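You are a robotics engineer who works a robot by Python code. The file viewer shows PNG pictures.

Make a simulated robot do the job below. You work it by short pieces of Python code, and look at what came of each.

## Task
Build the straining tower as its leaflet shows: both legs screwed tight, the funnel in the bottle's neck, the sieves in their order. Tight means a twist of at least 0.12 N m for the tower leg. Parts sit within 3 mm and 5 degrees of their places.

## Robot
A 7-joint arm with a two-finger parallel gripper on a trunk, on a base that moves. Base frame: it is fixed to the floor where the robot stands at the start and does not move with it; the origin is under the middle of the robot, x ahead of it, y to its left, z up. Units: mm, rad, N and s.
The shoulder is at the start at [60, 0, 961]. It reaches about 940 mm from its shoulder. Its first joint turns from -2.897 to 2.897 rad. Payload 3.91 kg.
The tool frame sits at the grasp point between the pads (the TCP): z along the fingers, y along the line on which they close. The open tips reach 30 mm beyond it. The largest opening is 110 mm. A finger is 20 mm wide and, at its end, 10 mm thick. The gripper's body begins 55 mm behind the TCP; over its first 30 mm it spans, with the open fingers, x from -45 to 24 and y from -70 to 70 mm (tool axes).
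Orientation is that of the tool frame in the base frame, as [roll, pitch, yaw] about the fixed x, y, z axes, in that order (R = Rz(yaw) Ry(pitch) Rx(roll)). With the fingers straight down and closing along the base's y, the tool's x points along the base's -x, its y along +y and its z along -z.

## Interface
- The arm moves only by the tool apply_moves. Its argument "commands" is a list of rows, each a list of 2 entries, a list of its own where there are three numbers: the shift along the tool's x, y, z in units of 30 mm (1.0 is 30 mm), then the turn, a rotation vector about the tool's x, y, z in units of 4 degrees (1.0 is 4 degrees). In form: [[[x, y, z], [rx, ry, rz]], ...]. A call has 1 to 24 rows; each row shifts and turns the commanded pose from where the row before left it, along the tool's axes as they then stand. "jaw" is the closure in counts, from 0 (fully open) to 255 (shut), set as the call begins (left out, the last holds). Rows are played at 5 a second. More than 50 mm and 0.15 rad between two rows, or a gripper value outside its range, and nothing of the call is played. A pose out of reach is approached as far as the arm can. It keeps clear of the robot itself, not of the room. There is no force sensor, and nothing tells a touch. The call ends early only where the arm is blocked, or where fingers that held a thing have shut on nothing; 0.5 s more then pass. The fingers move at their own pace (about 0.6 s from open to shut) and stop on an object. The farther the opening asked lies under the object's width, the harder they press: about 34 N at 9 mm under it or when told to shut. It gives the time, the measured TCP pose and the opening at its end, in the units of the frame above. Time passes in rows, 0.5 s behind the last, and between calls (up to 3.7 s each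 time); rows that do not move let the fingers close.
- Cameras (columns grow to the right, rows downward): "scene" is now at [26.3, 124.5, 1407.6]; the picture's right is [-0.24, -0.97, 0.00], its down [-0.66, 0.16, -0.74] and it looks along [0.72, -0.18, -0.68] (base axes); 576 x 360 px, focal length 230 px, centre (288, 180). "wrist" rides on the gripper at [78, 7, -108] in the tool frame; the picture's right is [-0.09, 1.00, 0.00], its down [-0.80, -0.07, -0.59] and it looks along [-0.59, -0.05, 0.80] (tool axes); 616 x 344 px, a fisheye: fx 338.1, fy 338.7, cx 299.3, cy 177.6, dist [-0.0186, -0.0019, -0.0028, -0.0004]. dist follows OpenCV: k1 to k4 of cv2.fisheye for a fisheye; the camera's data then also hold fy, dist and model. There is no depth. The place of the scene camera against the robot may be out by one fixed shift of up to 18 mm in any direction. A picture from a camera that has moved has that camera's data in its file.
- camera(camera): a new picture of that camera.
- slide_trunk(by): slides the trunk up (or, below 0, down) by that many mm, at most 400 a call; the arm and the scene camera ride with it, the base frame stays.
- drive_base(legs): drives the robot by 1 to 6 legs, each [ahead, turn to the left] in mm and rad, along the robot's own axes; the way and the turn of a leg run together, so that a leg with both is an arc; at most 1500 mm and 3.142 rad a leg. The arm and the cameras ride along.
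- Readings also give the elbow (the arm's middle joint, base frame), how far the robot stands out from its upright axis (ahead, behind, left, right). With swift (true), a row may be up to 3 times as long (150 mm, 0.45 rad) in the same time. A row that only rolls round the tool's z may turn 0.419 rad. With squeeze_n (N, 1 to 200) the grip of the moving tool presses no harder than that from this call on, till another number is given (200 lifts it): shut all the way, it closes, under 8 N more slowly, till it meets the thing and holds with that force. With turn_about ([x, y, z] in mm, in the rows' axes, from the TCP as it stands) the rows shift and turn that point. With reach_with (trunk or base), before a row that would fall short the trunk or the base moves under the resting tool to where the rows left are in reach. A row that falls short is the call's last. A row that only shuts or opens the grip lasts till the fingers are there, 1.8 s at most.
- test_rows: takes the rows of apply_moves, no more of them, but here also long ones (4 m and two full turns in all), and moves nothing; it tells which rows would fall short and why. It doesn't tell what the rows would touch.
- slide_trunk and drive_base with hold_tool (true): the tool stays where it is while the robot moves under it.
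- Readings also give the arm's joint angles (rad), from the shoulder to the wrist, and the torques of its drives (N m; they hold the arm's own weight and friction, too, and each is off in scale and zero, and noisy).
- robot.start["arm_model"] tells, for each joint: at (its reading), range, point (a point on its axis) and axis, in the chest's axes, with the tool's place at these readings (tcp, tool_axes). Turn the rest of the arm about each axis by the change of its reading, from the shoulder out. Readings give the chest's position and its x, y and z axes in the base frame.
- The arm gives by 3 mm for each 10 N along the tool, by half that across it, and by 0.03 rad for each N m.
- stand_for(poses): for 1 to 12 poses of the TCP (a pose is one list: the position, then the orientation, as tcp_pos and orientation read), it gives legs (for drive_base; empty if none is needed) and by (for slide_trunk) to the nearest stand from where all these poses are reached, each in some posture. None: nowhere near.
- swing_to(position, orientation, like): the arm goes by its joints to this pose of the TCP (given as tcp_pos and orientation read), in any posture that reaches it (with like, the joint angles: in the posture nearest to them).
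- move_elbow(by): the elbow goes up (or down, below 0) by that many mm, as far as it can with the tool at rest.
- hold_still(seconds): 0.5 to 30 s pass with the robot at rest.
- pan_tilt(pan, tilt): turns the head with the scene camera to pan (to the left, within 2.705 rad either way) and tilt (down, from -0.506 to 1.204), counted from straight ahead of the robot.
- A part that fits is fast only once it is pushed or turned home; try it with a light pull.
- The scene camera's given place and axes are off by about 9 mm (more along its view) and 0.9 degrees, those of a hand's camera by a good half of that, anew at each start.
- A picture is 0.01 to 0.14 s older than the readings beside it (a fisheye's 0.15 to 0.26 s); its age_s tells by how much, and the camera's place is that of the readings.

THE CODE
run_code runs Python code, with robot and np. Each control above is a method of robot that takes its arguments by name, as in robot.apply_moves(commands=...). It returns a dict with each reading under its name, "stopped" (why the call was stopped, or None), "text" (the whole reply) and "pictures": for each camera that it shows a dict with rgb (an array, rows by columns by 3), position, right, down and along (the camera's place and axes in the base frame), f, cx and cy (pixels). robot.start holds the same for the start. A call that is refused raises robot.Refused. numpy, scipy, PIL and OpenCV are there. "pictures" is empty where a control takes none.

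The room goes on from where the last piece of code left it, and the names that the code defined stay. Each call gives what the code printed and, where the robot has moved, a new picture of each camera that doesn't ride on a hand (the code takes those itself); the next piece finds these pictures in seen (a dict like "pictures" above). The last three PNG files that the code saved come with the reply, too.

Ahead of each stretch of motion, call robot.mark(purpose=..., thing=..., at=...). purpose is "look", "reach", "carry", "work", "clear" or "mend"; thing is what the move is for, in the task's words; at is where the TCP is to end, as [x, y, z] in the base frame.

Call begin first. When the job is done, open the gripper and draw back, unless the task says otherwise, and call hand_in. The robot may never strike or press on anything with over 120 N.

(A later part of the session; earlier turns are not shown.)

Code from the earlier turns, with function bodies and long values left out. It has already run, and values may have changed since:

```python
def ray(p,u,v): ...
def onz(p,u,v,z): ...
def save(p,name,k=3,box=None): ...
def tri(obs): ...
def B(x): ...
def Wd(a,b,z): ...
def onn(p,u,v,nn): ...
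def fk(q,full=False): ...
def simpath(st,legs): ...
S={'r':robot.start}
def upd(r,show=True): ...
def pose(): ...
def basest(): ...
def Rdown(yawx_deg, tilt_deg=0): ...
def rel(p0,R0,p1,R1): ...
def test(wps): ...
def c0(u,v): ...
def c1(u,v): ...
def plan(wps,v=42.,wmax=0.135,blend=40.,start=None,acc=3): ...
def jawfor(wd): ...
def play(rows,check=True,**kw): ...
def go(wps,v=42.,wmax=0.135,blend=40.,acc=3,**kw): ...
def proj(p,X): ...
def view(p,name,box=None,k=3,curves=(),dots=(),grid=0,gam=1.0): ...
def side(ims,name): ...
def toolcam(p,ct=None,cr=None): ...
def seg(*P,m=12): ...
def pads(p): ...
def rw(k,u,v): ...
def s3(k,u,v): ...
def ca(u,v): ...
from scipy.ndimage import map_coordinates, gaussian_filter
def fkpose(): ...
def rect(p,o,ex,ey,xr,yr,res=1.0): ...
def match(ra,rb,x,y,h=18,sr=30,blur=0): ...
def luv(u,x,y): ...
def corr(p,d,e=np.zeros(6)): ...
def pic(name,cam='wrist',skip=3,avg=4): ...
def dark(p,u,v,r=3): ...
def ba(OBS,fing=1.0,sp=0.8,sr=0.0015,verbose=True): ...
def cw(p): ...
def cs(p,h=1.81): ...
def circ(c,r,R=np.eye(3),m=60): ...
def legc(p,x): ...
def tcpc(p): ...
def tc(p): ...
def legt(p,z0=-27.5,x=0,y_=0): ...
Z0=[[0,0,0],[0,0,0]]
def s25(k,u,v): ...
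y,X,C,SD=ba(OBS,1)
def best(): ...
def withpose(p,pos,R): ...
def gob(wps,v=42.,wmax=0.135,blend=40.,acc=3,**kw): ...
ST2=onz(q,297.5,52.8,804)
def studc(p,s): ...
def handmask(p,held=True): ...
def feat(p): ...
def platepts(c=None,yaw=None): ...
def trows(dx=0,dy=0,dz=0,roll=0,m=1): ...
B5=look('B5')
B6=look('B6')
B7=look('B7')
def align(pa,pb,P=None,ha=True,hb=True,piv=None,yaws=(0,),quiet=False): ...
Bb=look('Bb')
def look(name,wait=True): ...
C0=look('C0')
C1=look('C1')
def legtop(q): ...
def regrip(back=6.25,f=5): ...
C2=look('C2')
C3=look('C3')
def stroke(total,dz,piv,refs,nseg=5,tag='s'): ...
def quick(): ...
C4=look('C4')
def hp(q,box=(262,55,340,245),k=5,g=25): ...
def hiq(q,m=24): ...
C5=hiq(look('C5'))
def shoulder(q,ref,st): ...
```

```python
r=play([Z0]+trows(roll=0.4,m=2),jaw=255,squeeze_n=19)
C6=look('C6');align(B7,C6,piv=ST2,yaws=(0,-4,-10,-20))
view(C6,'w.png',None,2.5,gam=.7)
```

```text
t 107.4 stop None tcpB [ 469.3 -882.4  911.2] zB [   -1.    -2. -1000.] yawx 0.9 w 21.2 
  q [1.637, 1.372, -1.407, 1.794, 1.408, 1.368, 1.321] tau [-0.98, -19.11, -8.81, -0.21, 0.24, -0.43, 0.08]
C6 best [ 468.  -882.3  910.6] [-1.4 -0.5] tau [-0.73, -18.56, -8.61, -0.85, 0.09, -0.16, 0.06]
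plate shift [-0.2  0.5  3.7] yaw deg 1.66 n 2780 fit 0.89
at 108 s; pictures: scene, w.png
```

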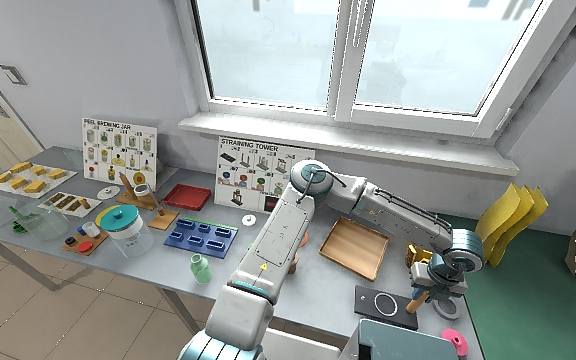

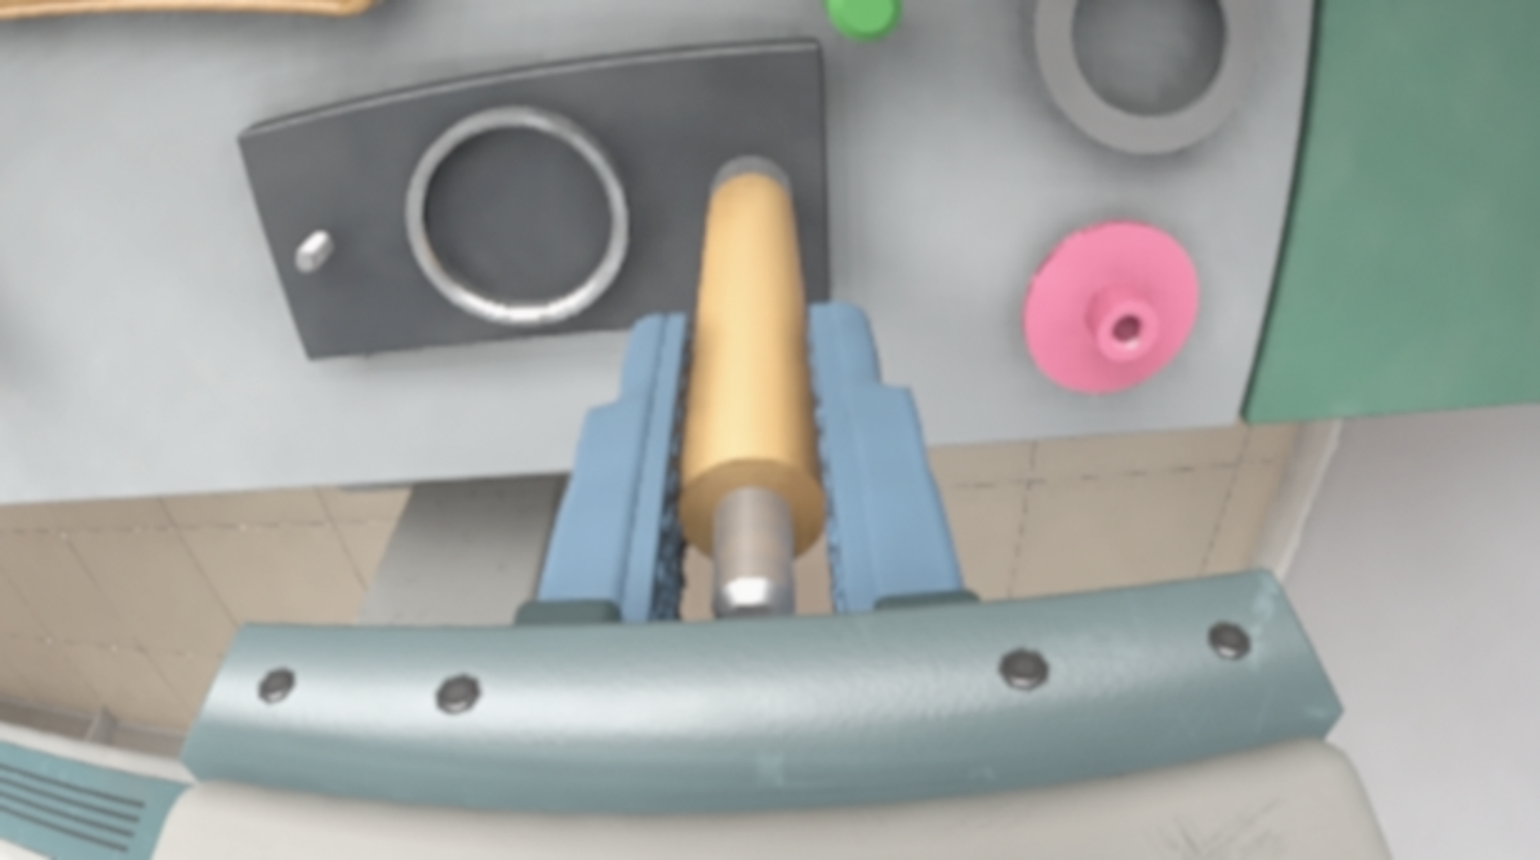

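```python
r=play(trows(roll=0.15,m=1))
q=quick();align(C6,q,piv=ST2)
```

```text
t 108.5 stop None tcpB [ 469.3 -882.4  911.2] zB [   -1.    -0. -1000.] yawx -7.3 w 21.5 
  q [1.637, 1.372, -1.407, 1.794, 1.41, 1.368, 1.468] tau [-0.96, -18.14, -9.19, -1.08, 0.08, -0.13, 0.25]
plate shift [ 0.9 -0.6 -0.2] yaw deg -3.08 n 5029 fit 0.96
at 109 s; pictures: scene
```

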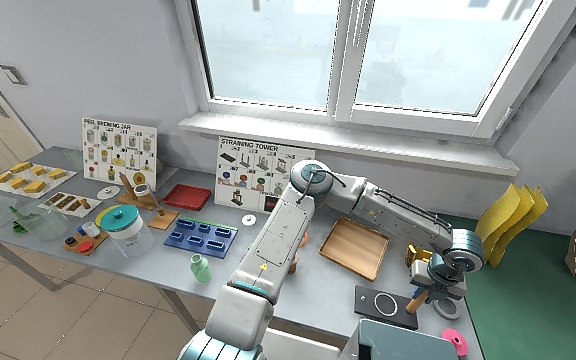

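```python
robot.mark(purpose='clear',thing='tower leg',at=Wd(468,-882,1000).tolist())
r=play([Z0],jaw=jawfor(40))
p,R=best()
robot.mark(purpose='reach',thing='tower leg',at=Wd(649.5,279,910).tolist())
r=gob([(p+[0,0,100],R),(Wd(520,-650,1050),Rdown(75)),(Wd(630,-80,1050),Rdown(180))],blend=35,wmax=.148)
r=upd(robot.drive_base(legs=[[350,0]]));print(basest())
r=gob([(Wd(649.5,279,985),Rdown(180))])
D0=look('D0')
def legw(p,x,top): return [proj(p,circ([x[0],x[1],top-z],r)) for z,r in ((0,3.7),(19.5,11),(152,11))]
view(D0,'w.png',(140,0,460,200),5,legw(D0,X['pin2'],937.2),gam=.7,grid=10)
```

```text
t 109.5 stop None tcpB [ 468.1 -883.5  910.2] zB [   -1.     1. -1000.] yawx -7.9 w 40.3 
  q [1.637, 1.374, -1.407, 1.794, 1.41, 1.368, 1.473] tau [-0.83, -18.28, -9.03, -1.0, 0.13, -0.21, -0.04]
t 116.2 stop None tcpB [ 630.3  -78.8 1052.8] zB [    3.    -1. -1000.] yawx -179.8 w 40.3 
  q [0.358, 1.147, -1.304, 1.15, 1.073, 1.515, 0.157] tau [-2.01, -22.7, -6.94, -3.4, 0.25, -0.19, -0.07]
t 118.5 stop None tcpB [ 621.6  271.7 1053.7] zB [    5.    -1. -1000.] yawx 179.9 w 40.3 
  q [0.358, 1.147, -1.304, 1.154, 1.075, 1.513, 0.157] tau [-1.51, -22.18, -6.81, -3.38, 0.25, -0.17, -0.02]
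(np.float64(132.71228069181032), np.float64(-193.3586061016632), 1.5973)
t 119.9 stop None tcpB [649.3 277.8 985. ] zB [    3.    -1. -1000.] yawx 179.9 w 40.3 
  q [0.442, 1.244, -1.218, 1.07, 1.114, 1.433, 0.175] tau [-1.39, -22.89, -6.79, -2.43, 0.16, -0.21, -0.01]
D0 best [649.9 278.  985.3] [3.8 0.5] tau [-1.33, -23.39, -6.89, -3.03, 0.14, -0.13, 0.02]
at 120 s; pictures: scene, w.png
```

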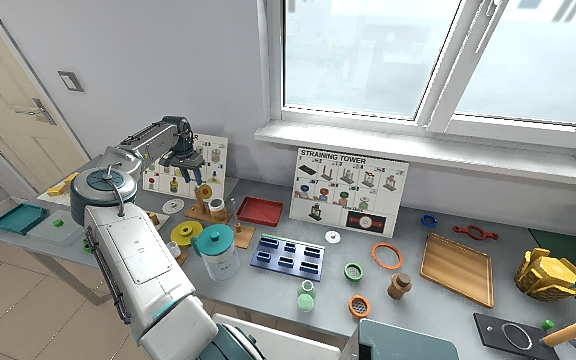

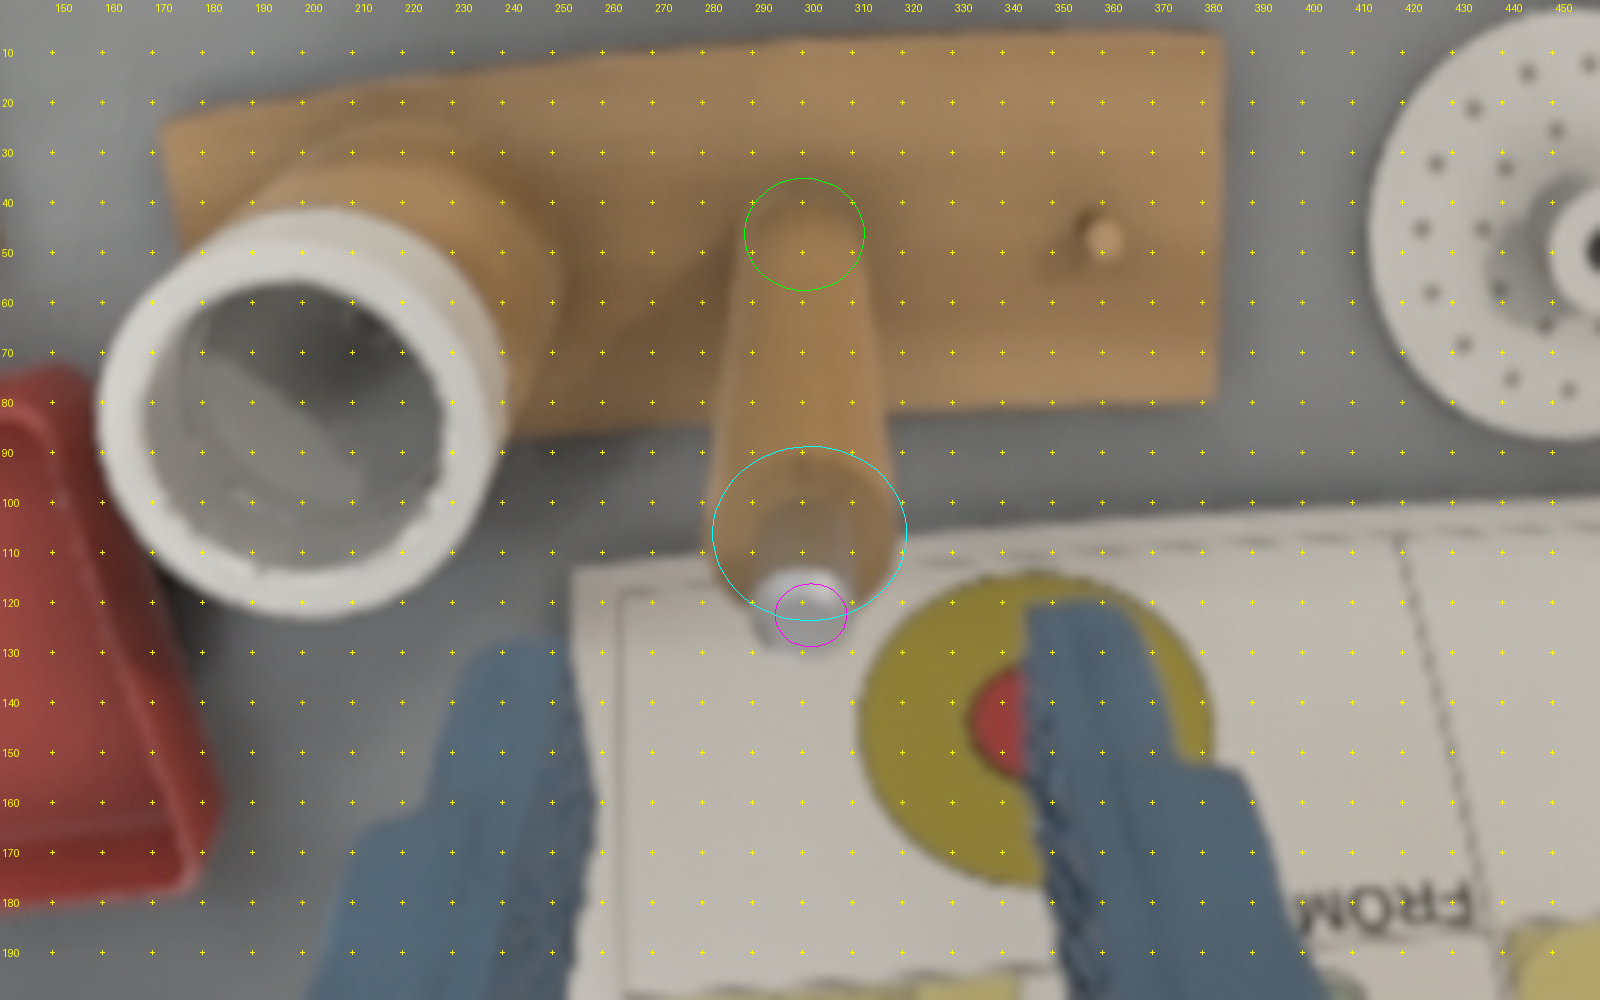

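```python
Lg=onz(D0,300.2,122.8,937.2);print(B(Lg))
r=gob([(np.r_[Lg[:2],909.5],Rdown(180))],v=25)
D1=look('D1');print(legtop(D1),r['elbow'])
view(D1,'w.png',(140,40,420,260),4.5,legt(D1),grid=10,gam=.7)
```

```text
[649.6 277.9 937.2]
t 121.9 stop None tcpB [649.1 277.6 909.9] zB [   -5.    -2. -1000.] yawx 180.0 w 40.3 
  q [0.442, 1.353, -1.187, 1.091, 1.19, 1.349, 0.15] tau [-0.88, -23.55, -7.09, -2.76, 0.17, -0.13, 0.02]
D1 best [649.2 278.  909.4] [-5.1 -1.4] tau [-1.5, -23.87, -6.69, -2.34, 0.13, -0.14, 0.07]
(175.24, -3.76, 913.13) [263.4, 259.2, 1178.1]
at 122 s; pictures: scene, w.png
```

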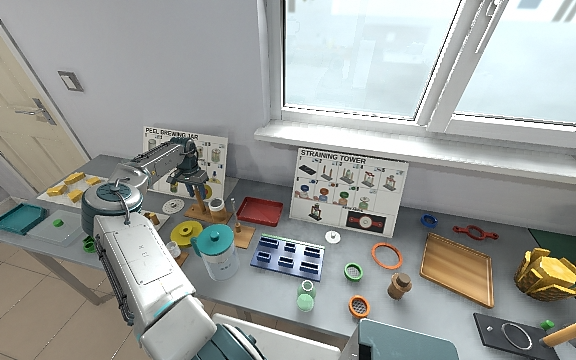

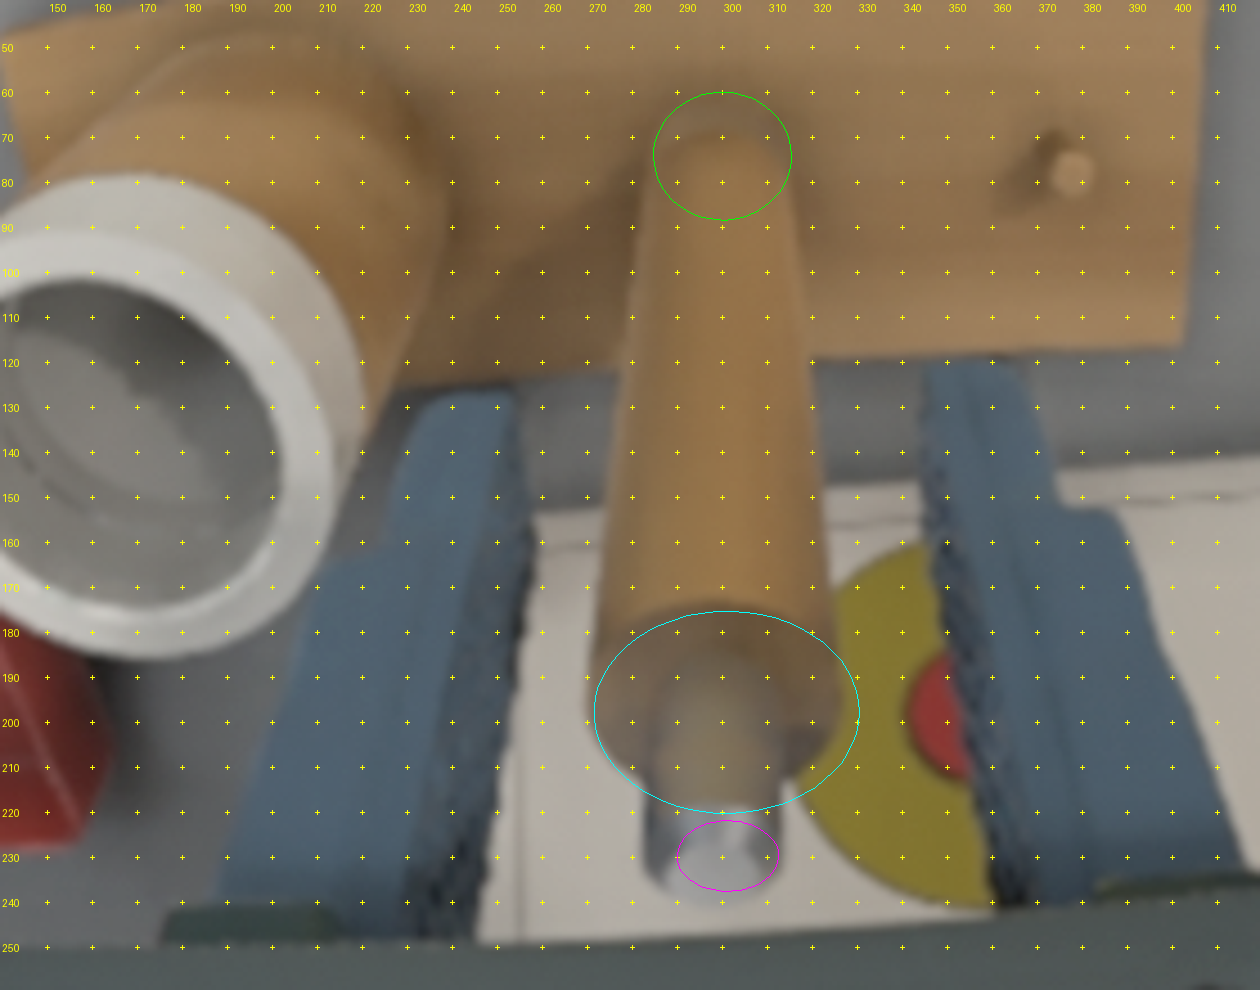

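```python
r=play([[[-1.3/30,-0.8/30,0],[0,-np.degrees(.004)/4,0]],Z0,Z0,Z0],jaw=255,squeeze_n=20)
D2=look('D2',wait=False)
ST1=Wd(465.8,-746.3,804)
robot.mark(purpose='carry',thing='tower leg',at=[float(ST1[0]),float(ST1[1]),922])
assert 17<r['width']<25
p,R=best()
r=gob([(p+[0,0,90],R),(Wd(610,200,1120),Rdown(190)),(Wd(530,-150,1125),Rdown(225)),(Wd(458,-450,1060),Rdown(255))],blend=60)
r=upd(robot.drive_base(legs=[[-285,-0.01]]));print(basest())
Rt=Rdown(-85)
r=gob([(np.r_[ST1[:2],962]-6*Rt[:,0],Rt)])
D3=look('D3')
side([view(D3,None,(220,10,380,110),7,studc(D3,ST1)+[legt(D3)[2]],gam=.6,grid=5),view(D3,None,(240,40,360,260),4,legt(D3),grid=10,gam=.7)],'w.png')
```

```text
t 123.5 stop None tcpB [651.2 277.9 909.4] zB [    2.    -1. -1000.] yawx 179.9 w 21.4 
  q [0.44, 1.349, -1.185, 1.1, 1.19, 1.339, 0.143] tau [-1.72, -22.61, -7.21, -2.77, 0.04, -0.03, 0.1]
D2 best [651.2 278.7 909. ] [2.5 0.3] tau [-1.72, -22.61, -7.21, -2.77, 0.04, -0.03, 0.1]
t 128.7 stop None tcpB [ 458.2 -451.5 1060.1] zB [   -2.     0. -1000.] yawx -104.7 w 21.3 
  q [1.553, 0.553, -1.058, 1.916, 0.567, 1.012, -2.585] tau [-1.13, -13.27, -3.63, -6.49, 0.1, -0.09, 0.01]
t 130.9 stop None tcpB [ 461.7 -740.3 1061.4] zB [   -3.     3. -1000.] yawx -105.4 w 21.3 
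  q [1.55, 0.552, -1.059, 1.918, 0.565, 1.014, -2.581] tau [-1.12, -13.74, -3.8, -6.62, 0.23, -0.03, -0.02]
(np.float64(139.3546663561391), np.float64(-479.255753189014), 1.5833)
t 132.3 stop None tcpB [ 465.2 -740.3  963.2] zB [    1.    -1. -1000.] yawx -84.8 w 21.3 
  q [1.829, 0.604, -0.668, 1.99, 0.552, 0.735, -2.911] tau [-1.9, -15.98, -3.11, -4.62, 0.22, -0.25, 0.05]
D3 best [ 464.8 -740.   963. ] [-0.1 -1. ] tau [-1.04, -15.89, -2.84, -5.16, 0.16, -0.11, 0.03]
at 133 s; pictures: scene, w.png
```

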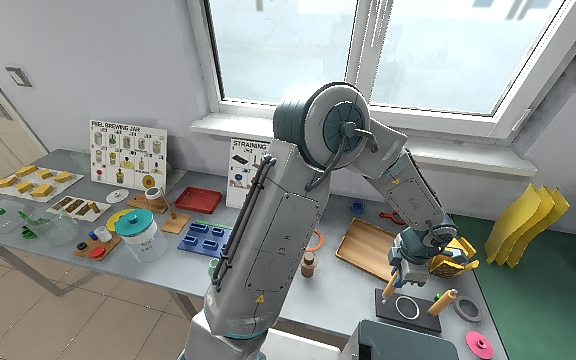

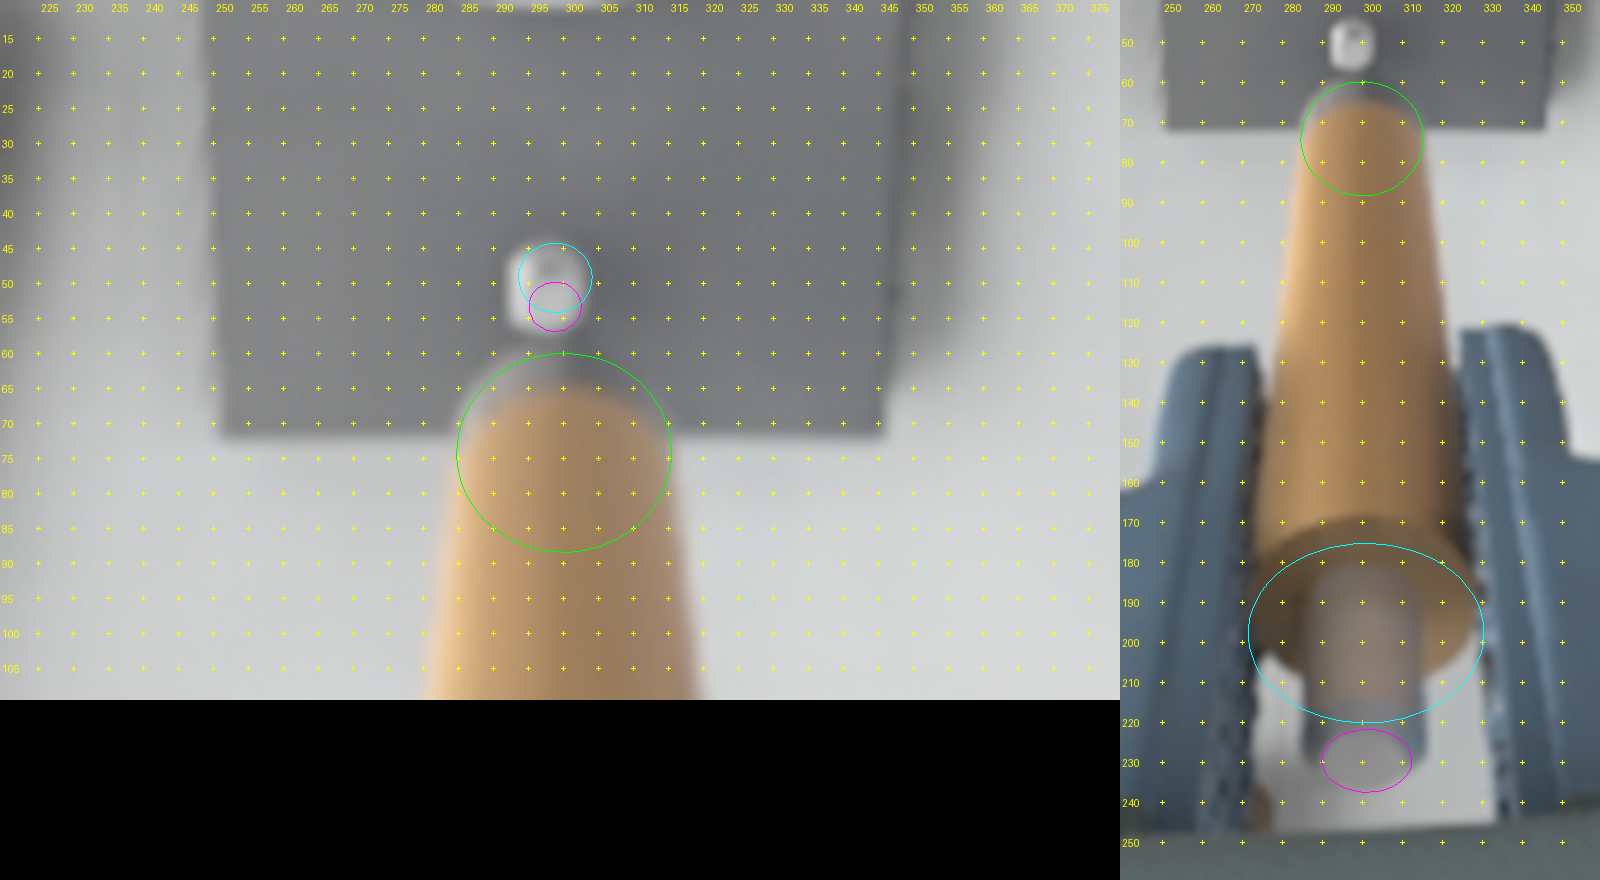

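```python
ST1=onz(D3,297.7,53,804);print(B(ST1))
tg=ST1-0.6*Rt[:,0]
r=gob([(np.r_[tg[:2],938],Rt),(np.r_[tg[:2],920.8],Rt)],v=7,blend=4)
D4=look('D4');align(D3,D4,piv=ST1);print(legtop(D3),legtop(D4));print(S['r']['text'])
side([view(D4,None,(220,0,380,110),7,studc(D4,ST1)+[legt(D4)[2]],gam=.6),view(D4,None,(240,40,360,260),4,legt(D3),grid=10,gam=.7)],'w.png')
```

```text
[ 466.7 -746.6  804. ]
t 134.8 stop None tcpB [ 467.9 -745.   922.8] zB [    1.     1. -1000.] yawx -84.9 w 21.3 
  q [2.073, 0.632, -0.365, 1.979, 0.386, 0.599, -2.772] tau [-0.78, -15.25, -1.9, -4.81, 0.09, -1.01, -0.04]
D4 best [ 466.8 -744.8  921.9] [0.6 1.1] tau [-0.63, -14.74, -1.66, -4.82, 0.03, -0.83, 0.06]
plate shift [ 0.6  1.3 -0.3] yaw deg 0.01 n 1390 fit 0.95
(180.86, -7.26, 970.22) (181.02, -7.36, 929.26)
t: 135.3
tcp_pos: [621.5, -622.6, 922.8]
orientation: [-3.141, 0.001, -1.258]
width: 21.3
joint angles: [2.073, 0.632, -0.365, 1.979, 0.386, 0.599, -2.772]
joint torques: [-0.63, -14.74, -1.66, -4.82, 0.03, -0.83, 0.06]
elbow: [468.5, -455.4, 1396.4]
trunk travel left (down, up): [-556.0, 54.0]
robot x, y, heading: [242.2, -436.5, 1.807]
stands out: [252.0, 374.0, 258.0, 383.0]
chest position: [240.7, -436.1, 1111.4]
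chest axes: [[-0.2355, 0.9719, -0.0004], [-0.9719, -0.2355, -0.0002], [-0.0003, 0.0003, 1.0]]
head pan, tilt: [-1.347, 0.7]
at 135 s; pictures: scene, w.png
```

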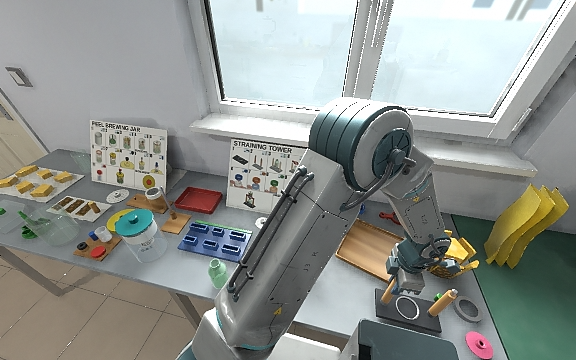

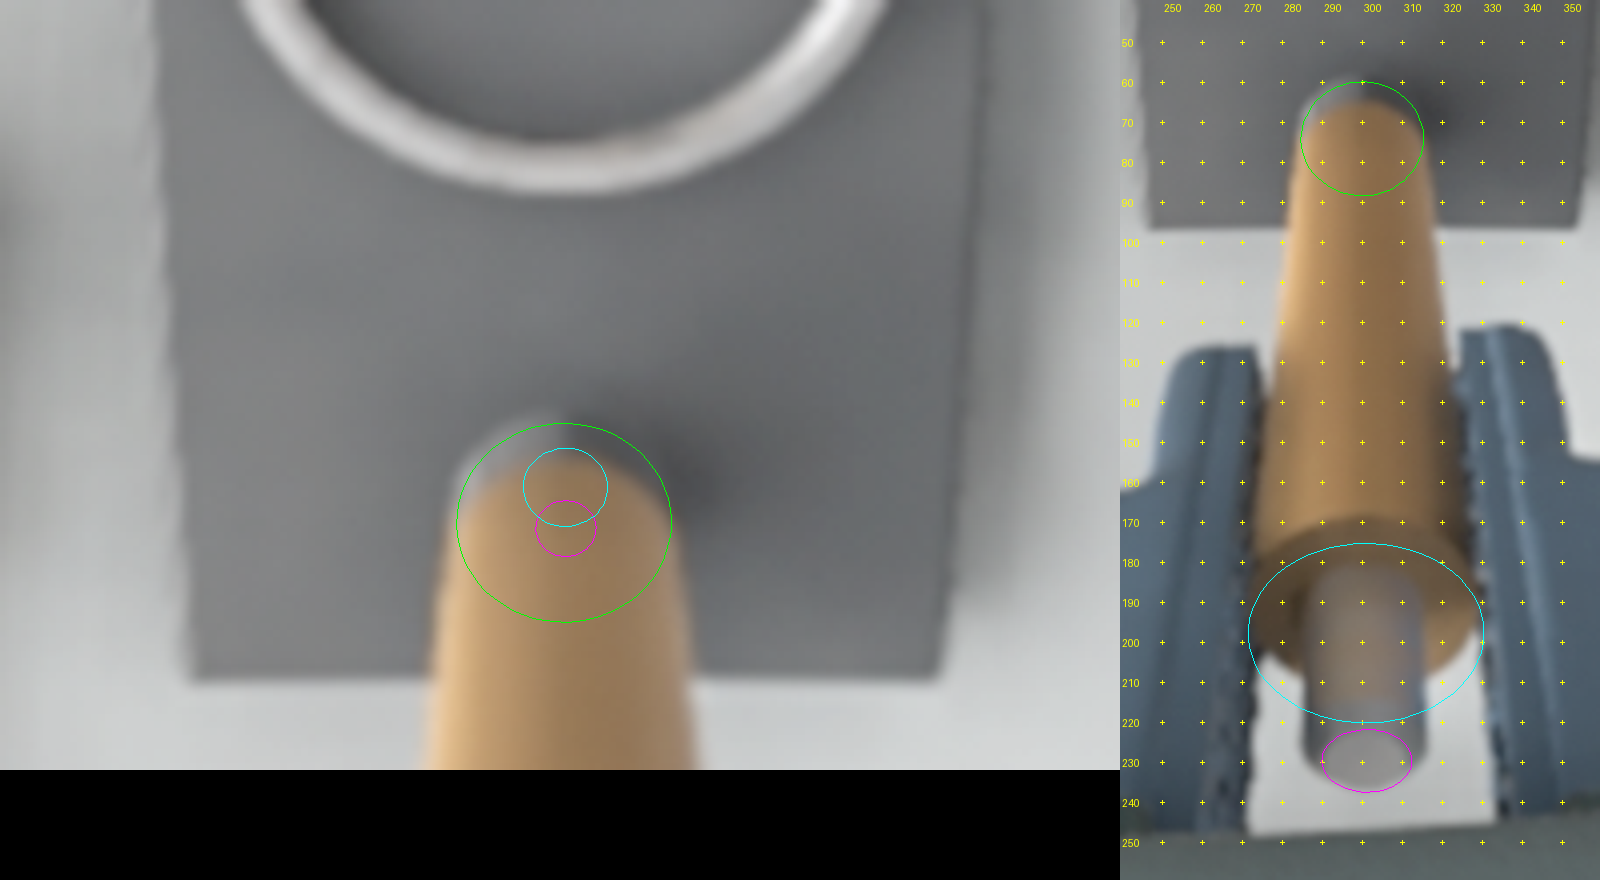

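```python
robot.mark(purpose='work',thing='tower leg',at=[float(ST1[0]),float(ST1[1]),914])
r=play(trows(dz=2.3,roll=6.2,m=15))
E1=look('E1');align(D4,E1,piv=ST1)
regrip(6.2,10)
r=play(trows(dz=1.3,roll=6.2,m=15))
E2=look('E2');align(D4,E2,piv=ST1)
print([shoulder(q,D4,ST1+Wd(.6,1.3,0)) for q in (D4,E1,E2)],[legtop(q) for q in (D4,E1,E2)],r['elbow'])
side([view(q,None,(240,10,380,250),4,legt(q),gam=.6) for q in (D4,E1,E2)],'w.png')
```

```text
t 138.7 stop None tcpB [ 467.8 -746.5  920.7] zB [    3.    -3. -1000.] yawx -80.1 w 21.3 
  q [1.459, 1.229, -1.353, 1.983, 1.333, 1.241, 2.759] tau [-0.24, -12.94, -4.69, -0.22, 0.0, -0.52, 0.07]
E1 best [ 467.1 -745.5  920.9] [ 3.2 -3.5] tau [-0.61, -13.32, -4.07, -0.24, 0.05, -0.59, 0.07]
plate shift [ 0.4 -0.7 -0.4] yaw deg 0.01 n 2006 fit 0.97
t 139.8 stop None tcpB [ 466.  -747.3  915.8] zB [    3.    -3. -1000.] yawx -80.1 w 33.0 
  q [1.463, 1.234, -1.344, 1.983, 1.342, 1.236, 2.756] tau [-1.74, -17.23, -8.51, -1.01, 0.34, -0.2, -0.05]
t 143.4 stop None tcpB [ 468.7 -746.8  917.4] zB [    2.    -2. -1000.] yawx -84.9 w 33.0 
  q [2.068, 0.646, -0.37, 1.976, 0.4, 0.59, -2.78] tau [-1.38, -16.96, -1.81, -4.72, 0.05, -0.08, -0.04]
t 144.5 stop None tcpB [ 468.  -748.3  917. ] zB [   -3.    -0. -1000.] yawx -85.0 w 21.5 
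  q [2.07, 0.646, -0.37, 1.977, 0.4, 0.588, -2.782] tau [-2.3, -17.31, -0.47, -5.27, 0.46, -0.37, 0.02]
t 148.0 stop None tcpB [ 467.2 -745.4  916.9] zB [    1.     1. -1000.] yawx -80.5 w 21.5 
  q [1.463, 1.237, -1.34, 1.983, 1.346, 1.237, 2.765] tau [-1.92, -16.78, -8.41, -2.2, 0.4, -0.27, 0.08]
E2 best [ 466.5 -745.5  916.3] [ 1.4 -0.4] tau [-0.88, -17.39, -8.11, -2.15, 0.27, -0.25, -0.05]
plate shift [-0.4 -0.5  0.5] yaw deg -0.14 n 2009 fit 0.97
[929.88, 929.29, 928.13] [(181.02, -7.36, 929.26), (180.71, -7.17, 928.07), (188.69, -11.9, 928.18)] [578.7, -292.3, 1226.1]
at 148 s; pictures: scene, w.png
```

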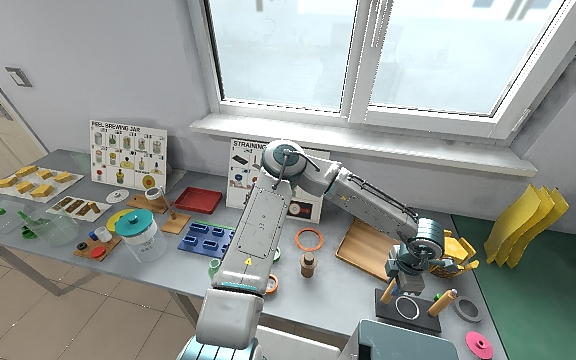

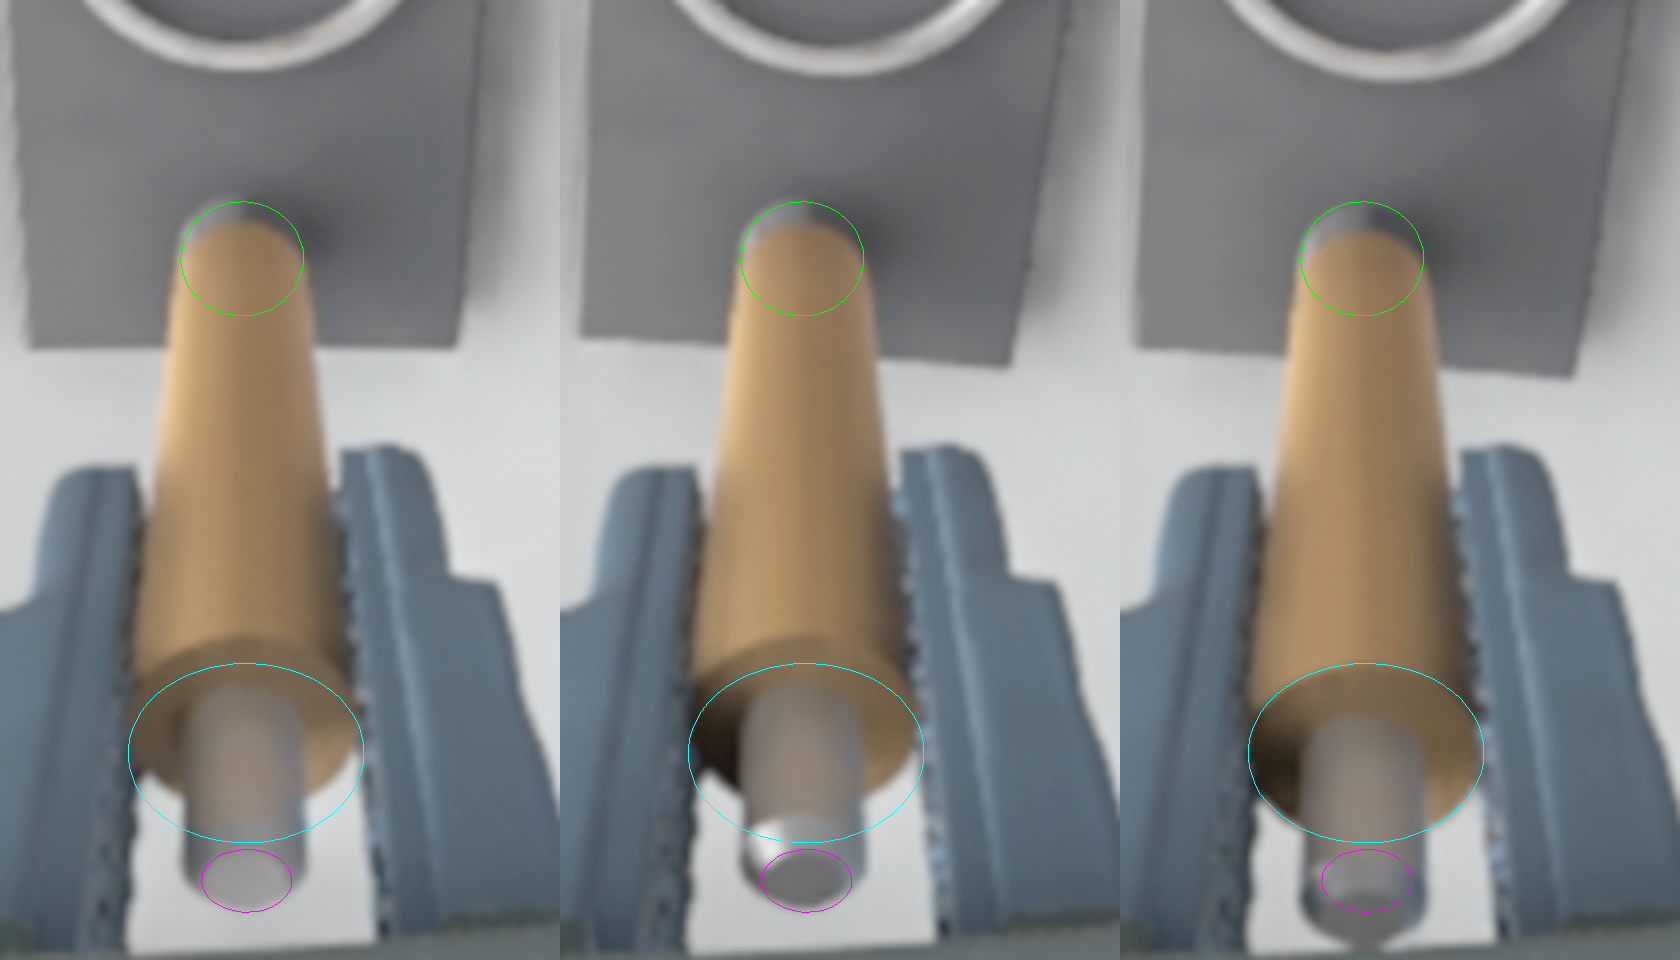

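```python
regrip(6.2,10)
r=play(trows(dz=1.25,roll=6.2,m=15))
E3=quick()
regrip(6.2,10)
r=play(trows(dz=1.25,roll=6.2,m=15))
E4=look('E4');align(D4,E4,piv=ST1)
print([shoulder(q,D4,ST1+Wd(.6,1.3,0)) for q in (E2,E3,E4)],[legtop(q) for q in (E2,E3,E4)])
side([view(q,None,(240,10,380,250),4,legt(q),gam=.6) for q in (E2,E3,E4)],'w.png')
```

```text
t 149.2 stop None tcpB [ 468.3 -746.7  915.2] zB [    2.    -1. -1000.] yawx -80.4 w 33.2 
  q [1.466, 1.237, -1.34, 1.979, 1.344, 1.236, 2.763] tau [-1.0, -16.74, -7.97, -2.02, 0.2, -0.11, 0.02]
t 152.8 stop None tcpB [ 467.8 -746.1  915.4] zB [   -2.     1. -1000.] yawx -84.8 w 33.2 
  q [2.086, 0.644, -0.346, 1.977, 0.377, 0.585, -2.763] tau [-0.62, -16.7, -1.9, -4.95, 0.08, -0.02, 0.04]
t 153.9 stop None tcpB [ 467.3 -746.9  915.8] zB [   -2.     2. -1000.] yawx -85.1 w 21.6 
  q [2.086, 0.644, -0.347, 1.977, 0.377, 0.586, -2.759] tau [-1.94, -17.89, -0.18, -5.67, 0.54, -0.45, -0.03]
t 157.3 stop None tcpB [ 468.3 -746.6  915.5] zB [    4.    -2. -1000.] yawx -80.4 w 21.7 
  q [1.466, 1.236, -1.335, 1.983, 1.346, 1.23, 2.761] tau [-1.43, -16.93, -9.17, -2.57, 0.73, -0.51, 0.01]
t 157.9 stop None tcpB [ 468.5 -746.7  914.1] zB [    5.    -2. -1000.] yawx -80.7 w 33.4 
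  q [1.464, 1.234, -1.335, 1.981, 1.346, 1.23, 2.766] tau [-0.66, -17.31, -8.12, -1.89, 0.0, -0.2, 0.01]
t 161.4 stop None tcpB [ 468.3 -746.7  913.6] zB [   -4.     1. -1000.] yawx -85.0 w 33.4 
  q [2.082, 0.648, -0.353, 1.977, 0.38, 0.583, -2.765] tau [-1.62, -17.04, -1.9, -4.8, 0.29, -0.01, 0.04]
t 162.5 stop None tcpB [ 466.8 -746.8  913.9] zB [    2.     2. -1000.] yawx -84.9 w 21.5 
  q [2.089, 0.646, -0.347, 1.979, 0.386, 0.581, -2.772] tau [-2.21, -17.32, -1.11, -4.83, 0.14, -0.19, 0.02]
t 166.2 stop None tcpB [ 467.4 -745.   913.9] zB [    2.    -2. -1000.] yawx -80.6 w 21.5 
  q [1.466, 1.232, -1.332, 1.981, 1.342, 1.225, 2.766] tau [-1.7, -16.28, -7.62, -1.44, 0.41, 0.0, 0.11]
E4 best [ 467.2 -745.3  913.2] [ 2.6 -1.9] tau [-1.55, -16.23, -7.03, -1.46, 0.41, -0.07, 0.02]
plate shift [ 0.3  0.4 -0. ] yaw deg -0.22 n 1989 fit 0.97
[928.13, 915.88, 925.64] [(188.69, -11.9, 928.18), (189.12, -12.15, 926.87), (190.19, -12.76, 925.99)]
at 167 s; pictures: scene, w.png
```

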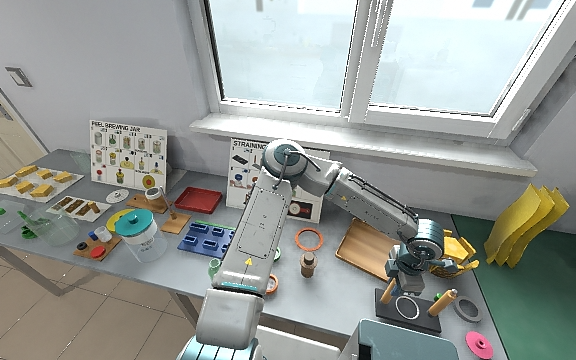

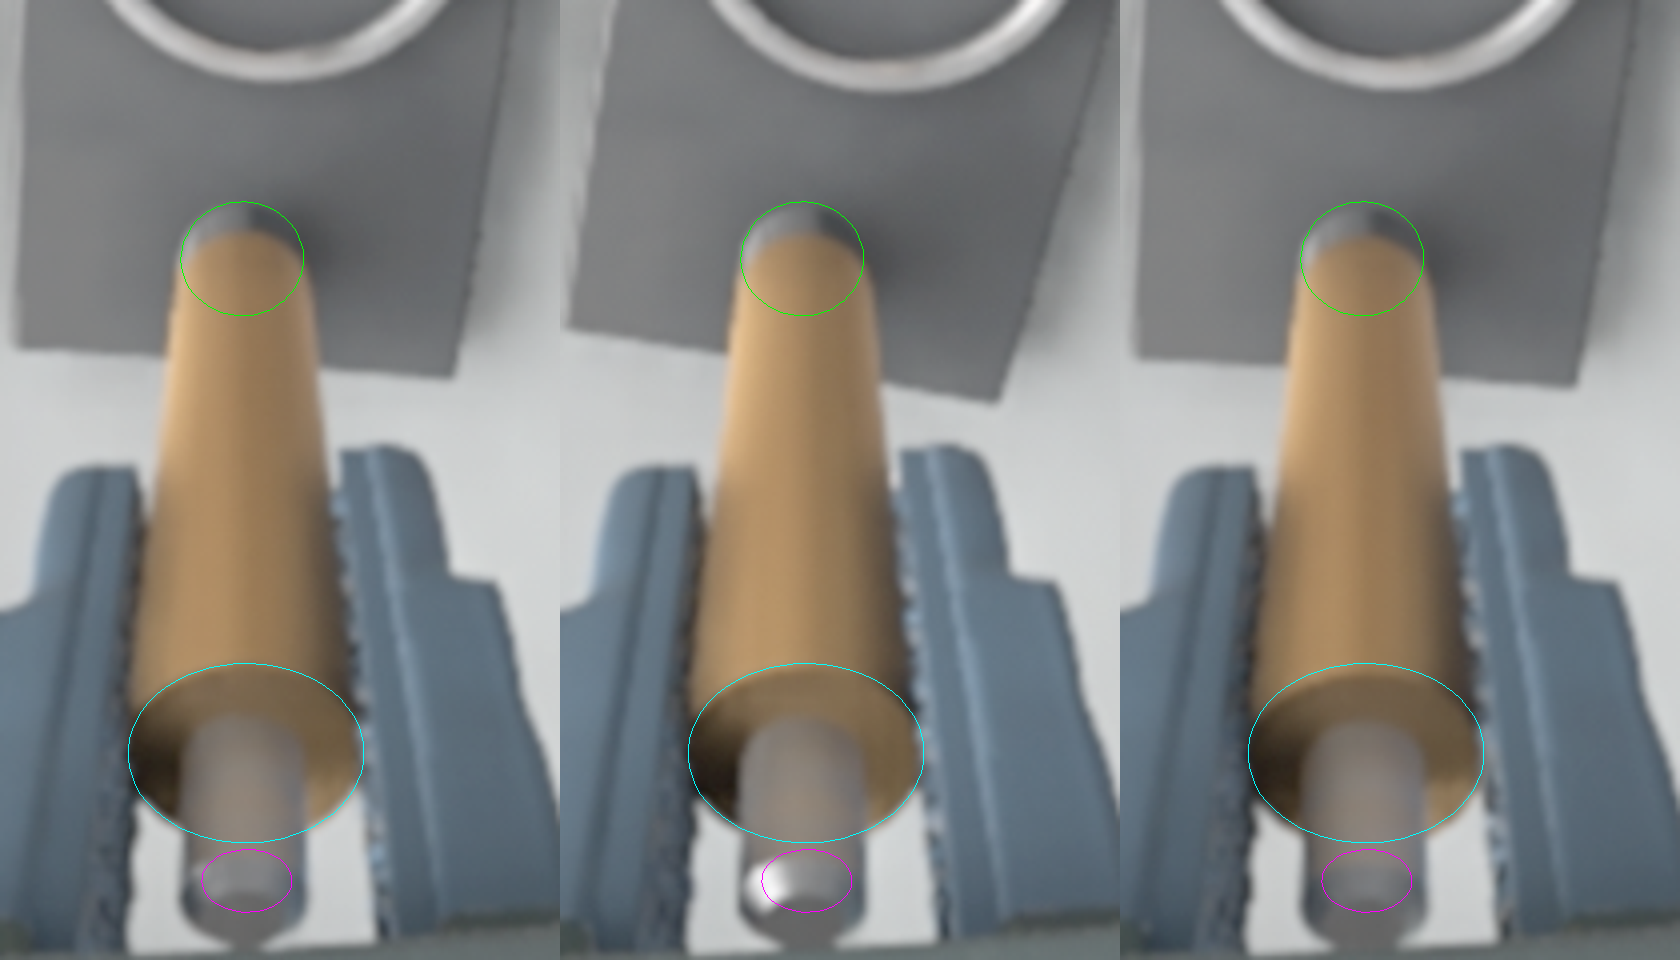

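```python
regrip(4.1,19)
hi=0
for i in range(8):
    r=play(trows(roll=0.4,m=2))
    hi+=r['joint torques'][6]>=0.17
    if hi>=2 or (hi and i>=3): break
E5=look('E5');ref=max([Bb,B6,B7,C6],key=lambda a:a['right']@E5['right']);align(ref,E5,piv=ST1,yaws=(0,-5,-10,-20));print(legtop(E5))
view(E5,'w.png',None,2.5,gam=.7)
```

```text
t 167.2 stop None tcpB [ 468.8 -745.8  912.5] zB [    5.    -1. -1000.] yawx -80.3 w 33.6 
  q [1.468, 1.234, -1.328, 1.979, 1.344, 1.223, 2.763] tau [-1.87, -16.63, -8.28, -2.07, 0.01, -0.12, -0.03]
t 169.7 stop None tcpB [ 468.6 -745.6  912.3] zB [    2.     1. -1000.] yawx 155.1 w 33.6 
  q [1.737, 0.81, -0.819, 1.981, 0.887, 0.756, -1.08] tau [-1.35, -16.7, -4.53, -3.7, 0.05, -0.2, 0.09]
t 170.9 stop None tcpB [ 468.6 -745.8  912.1] zB [    3.     0. -1000.] yawx 154.6 w 21.6 
  q [1.735, 0.812, -0.82, 1.979, 0.888, 0.757, -1.072] tau [-1.42, -16.66, -4.5, -4.06, 0.12, -0.1, 0.08]
t 172.3 stop None tcpB [ 468.6 -746.   912.1] zB [    3.     1. -1000.] yawx 132.0 w 21.0 
  q [1.676, 0.859, -0.911, 1.981, 0.969, 0.815, -0.737] tau [-1.9, -19.2, -6.76, -4.64, 0.24, -0.23, 0.2]
t 173.1 stop None tcpB [ 468.2 -748.   913.5] zB [    2.    -4. -1000.] yawx 108.8 w 21.3 
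  q [1.632, 0.901, -0.977, 1.981, 1.025, 0.86, -0.368] tau [-2.06, -17.51, -5.63, -3.8, 0.47, 0.03, 0.29]
E5 best [ 467.6 -748.2  912.6] [ 0.3 -3.4] tau [-1.31, -17.65, -5.55, -4.62, 0.15, 0.1, 0.06]
code33:15: RuntimeWarning: Degrees of freedom <= 0 for slice
  ft=1-s.fun.var()/fa.var()
numpy/_core/_methods.py:180: RuntimeWarning: invalid value encountered in divide
  arrmean = um.true_divide(arrmean, div, out=arrmean,
numpy/_core/_methods.py:214: RuntimeWarning: invalid value encountered in scalar divide
  ret = ret.dtype.type(ret / rcount)
plate shift [0.6 0.4 0.5] yaw deg 0.29 n 0 fit nan
(189.08, -12.13, 924.75)
at 174 s; pictures: scene, w.png
```

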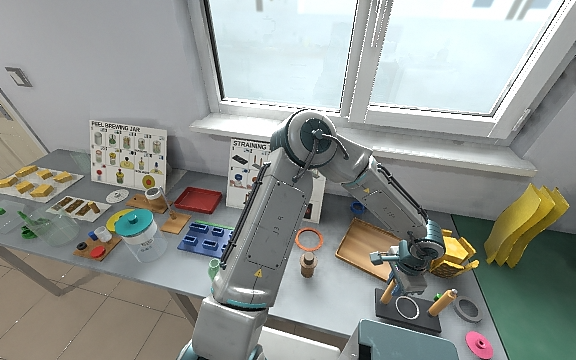

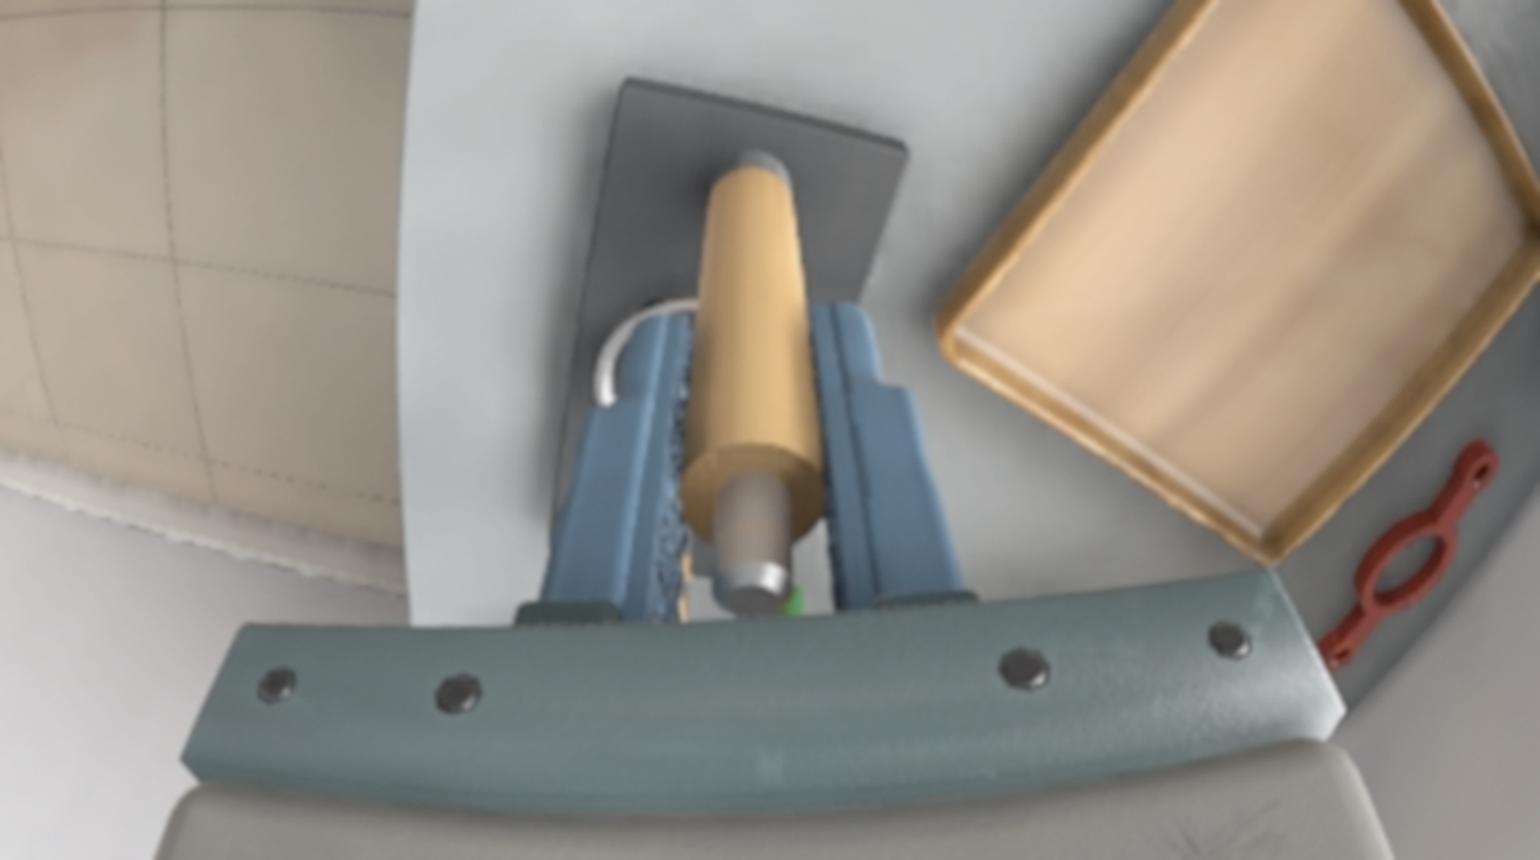

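```python
robot.mark(purpose='clear',thing='tower leg',at=Wd(467,-746,1000).tolist())
r=play([Z0],jaw=jawfor(56))
p,R=best()
robot.mark(purpose='reach',thing='bottle',at=Wd(407,-222,902).tolist())
r=gob([(p+[0,0,95],R),(Wd(470,-480,1010),Rdown(150)),(Wd(409,-224,950),Rdown(200))],blend=35)
F0=look('F0')
BT=X['bottle mouth']
def botc(p,x,z0=779): return [proj(p,circ([x[0],x[1],z0+z],r)) for z,r in ((110.5,14),(92,14),(70,26),(0,26))]
side([view(F0,None,(230,10,370,180),6,botc(F0,BT),grid=10),view(C['A7'],None,(400,100,480,195),9,botc(C['A7'],BT),grid=10)],'w.png');view(F0,'a.png',None,2.5,grid=20)
```

```text
t 174.9 stop None tcpB [ 465.7 -746.5  913. ] zB [   -1.    -2. -1000.] yawx 108.7 w 56.0 
  q [1.635, 0.901, -0.977, 1.981, 1.025, 0.86, -0.37] tau [-1.3, -16.71, -5.23, -3.38, 0.15, -0.11, 0.04]
t 178.9 stop None tcpB [ 408.7 -223.6  951. ] zB [   -1.     0. -1000.] yawx -160.2 w 56.0 
  q [0.197, 0.466, -0.869, 2.396, 0.716, 0.55, -0.41] tau [-0.97, -11.01, -1.33, -3.48, 0.29, -0.12, 0.0]
F0 best [ 408.4 -223.   950.9] [-1.8  0.1] tau [-0.88, -11.7, -2.38, -3.88, 0.21, -0.16, 0.01]
at 179 s; pictures: scene, w.png, a.png
```

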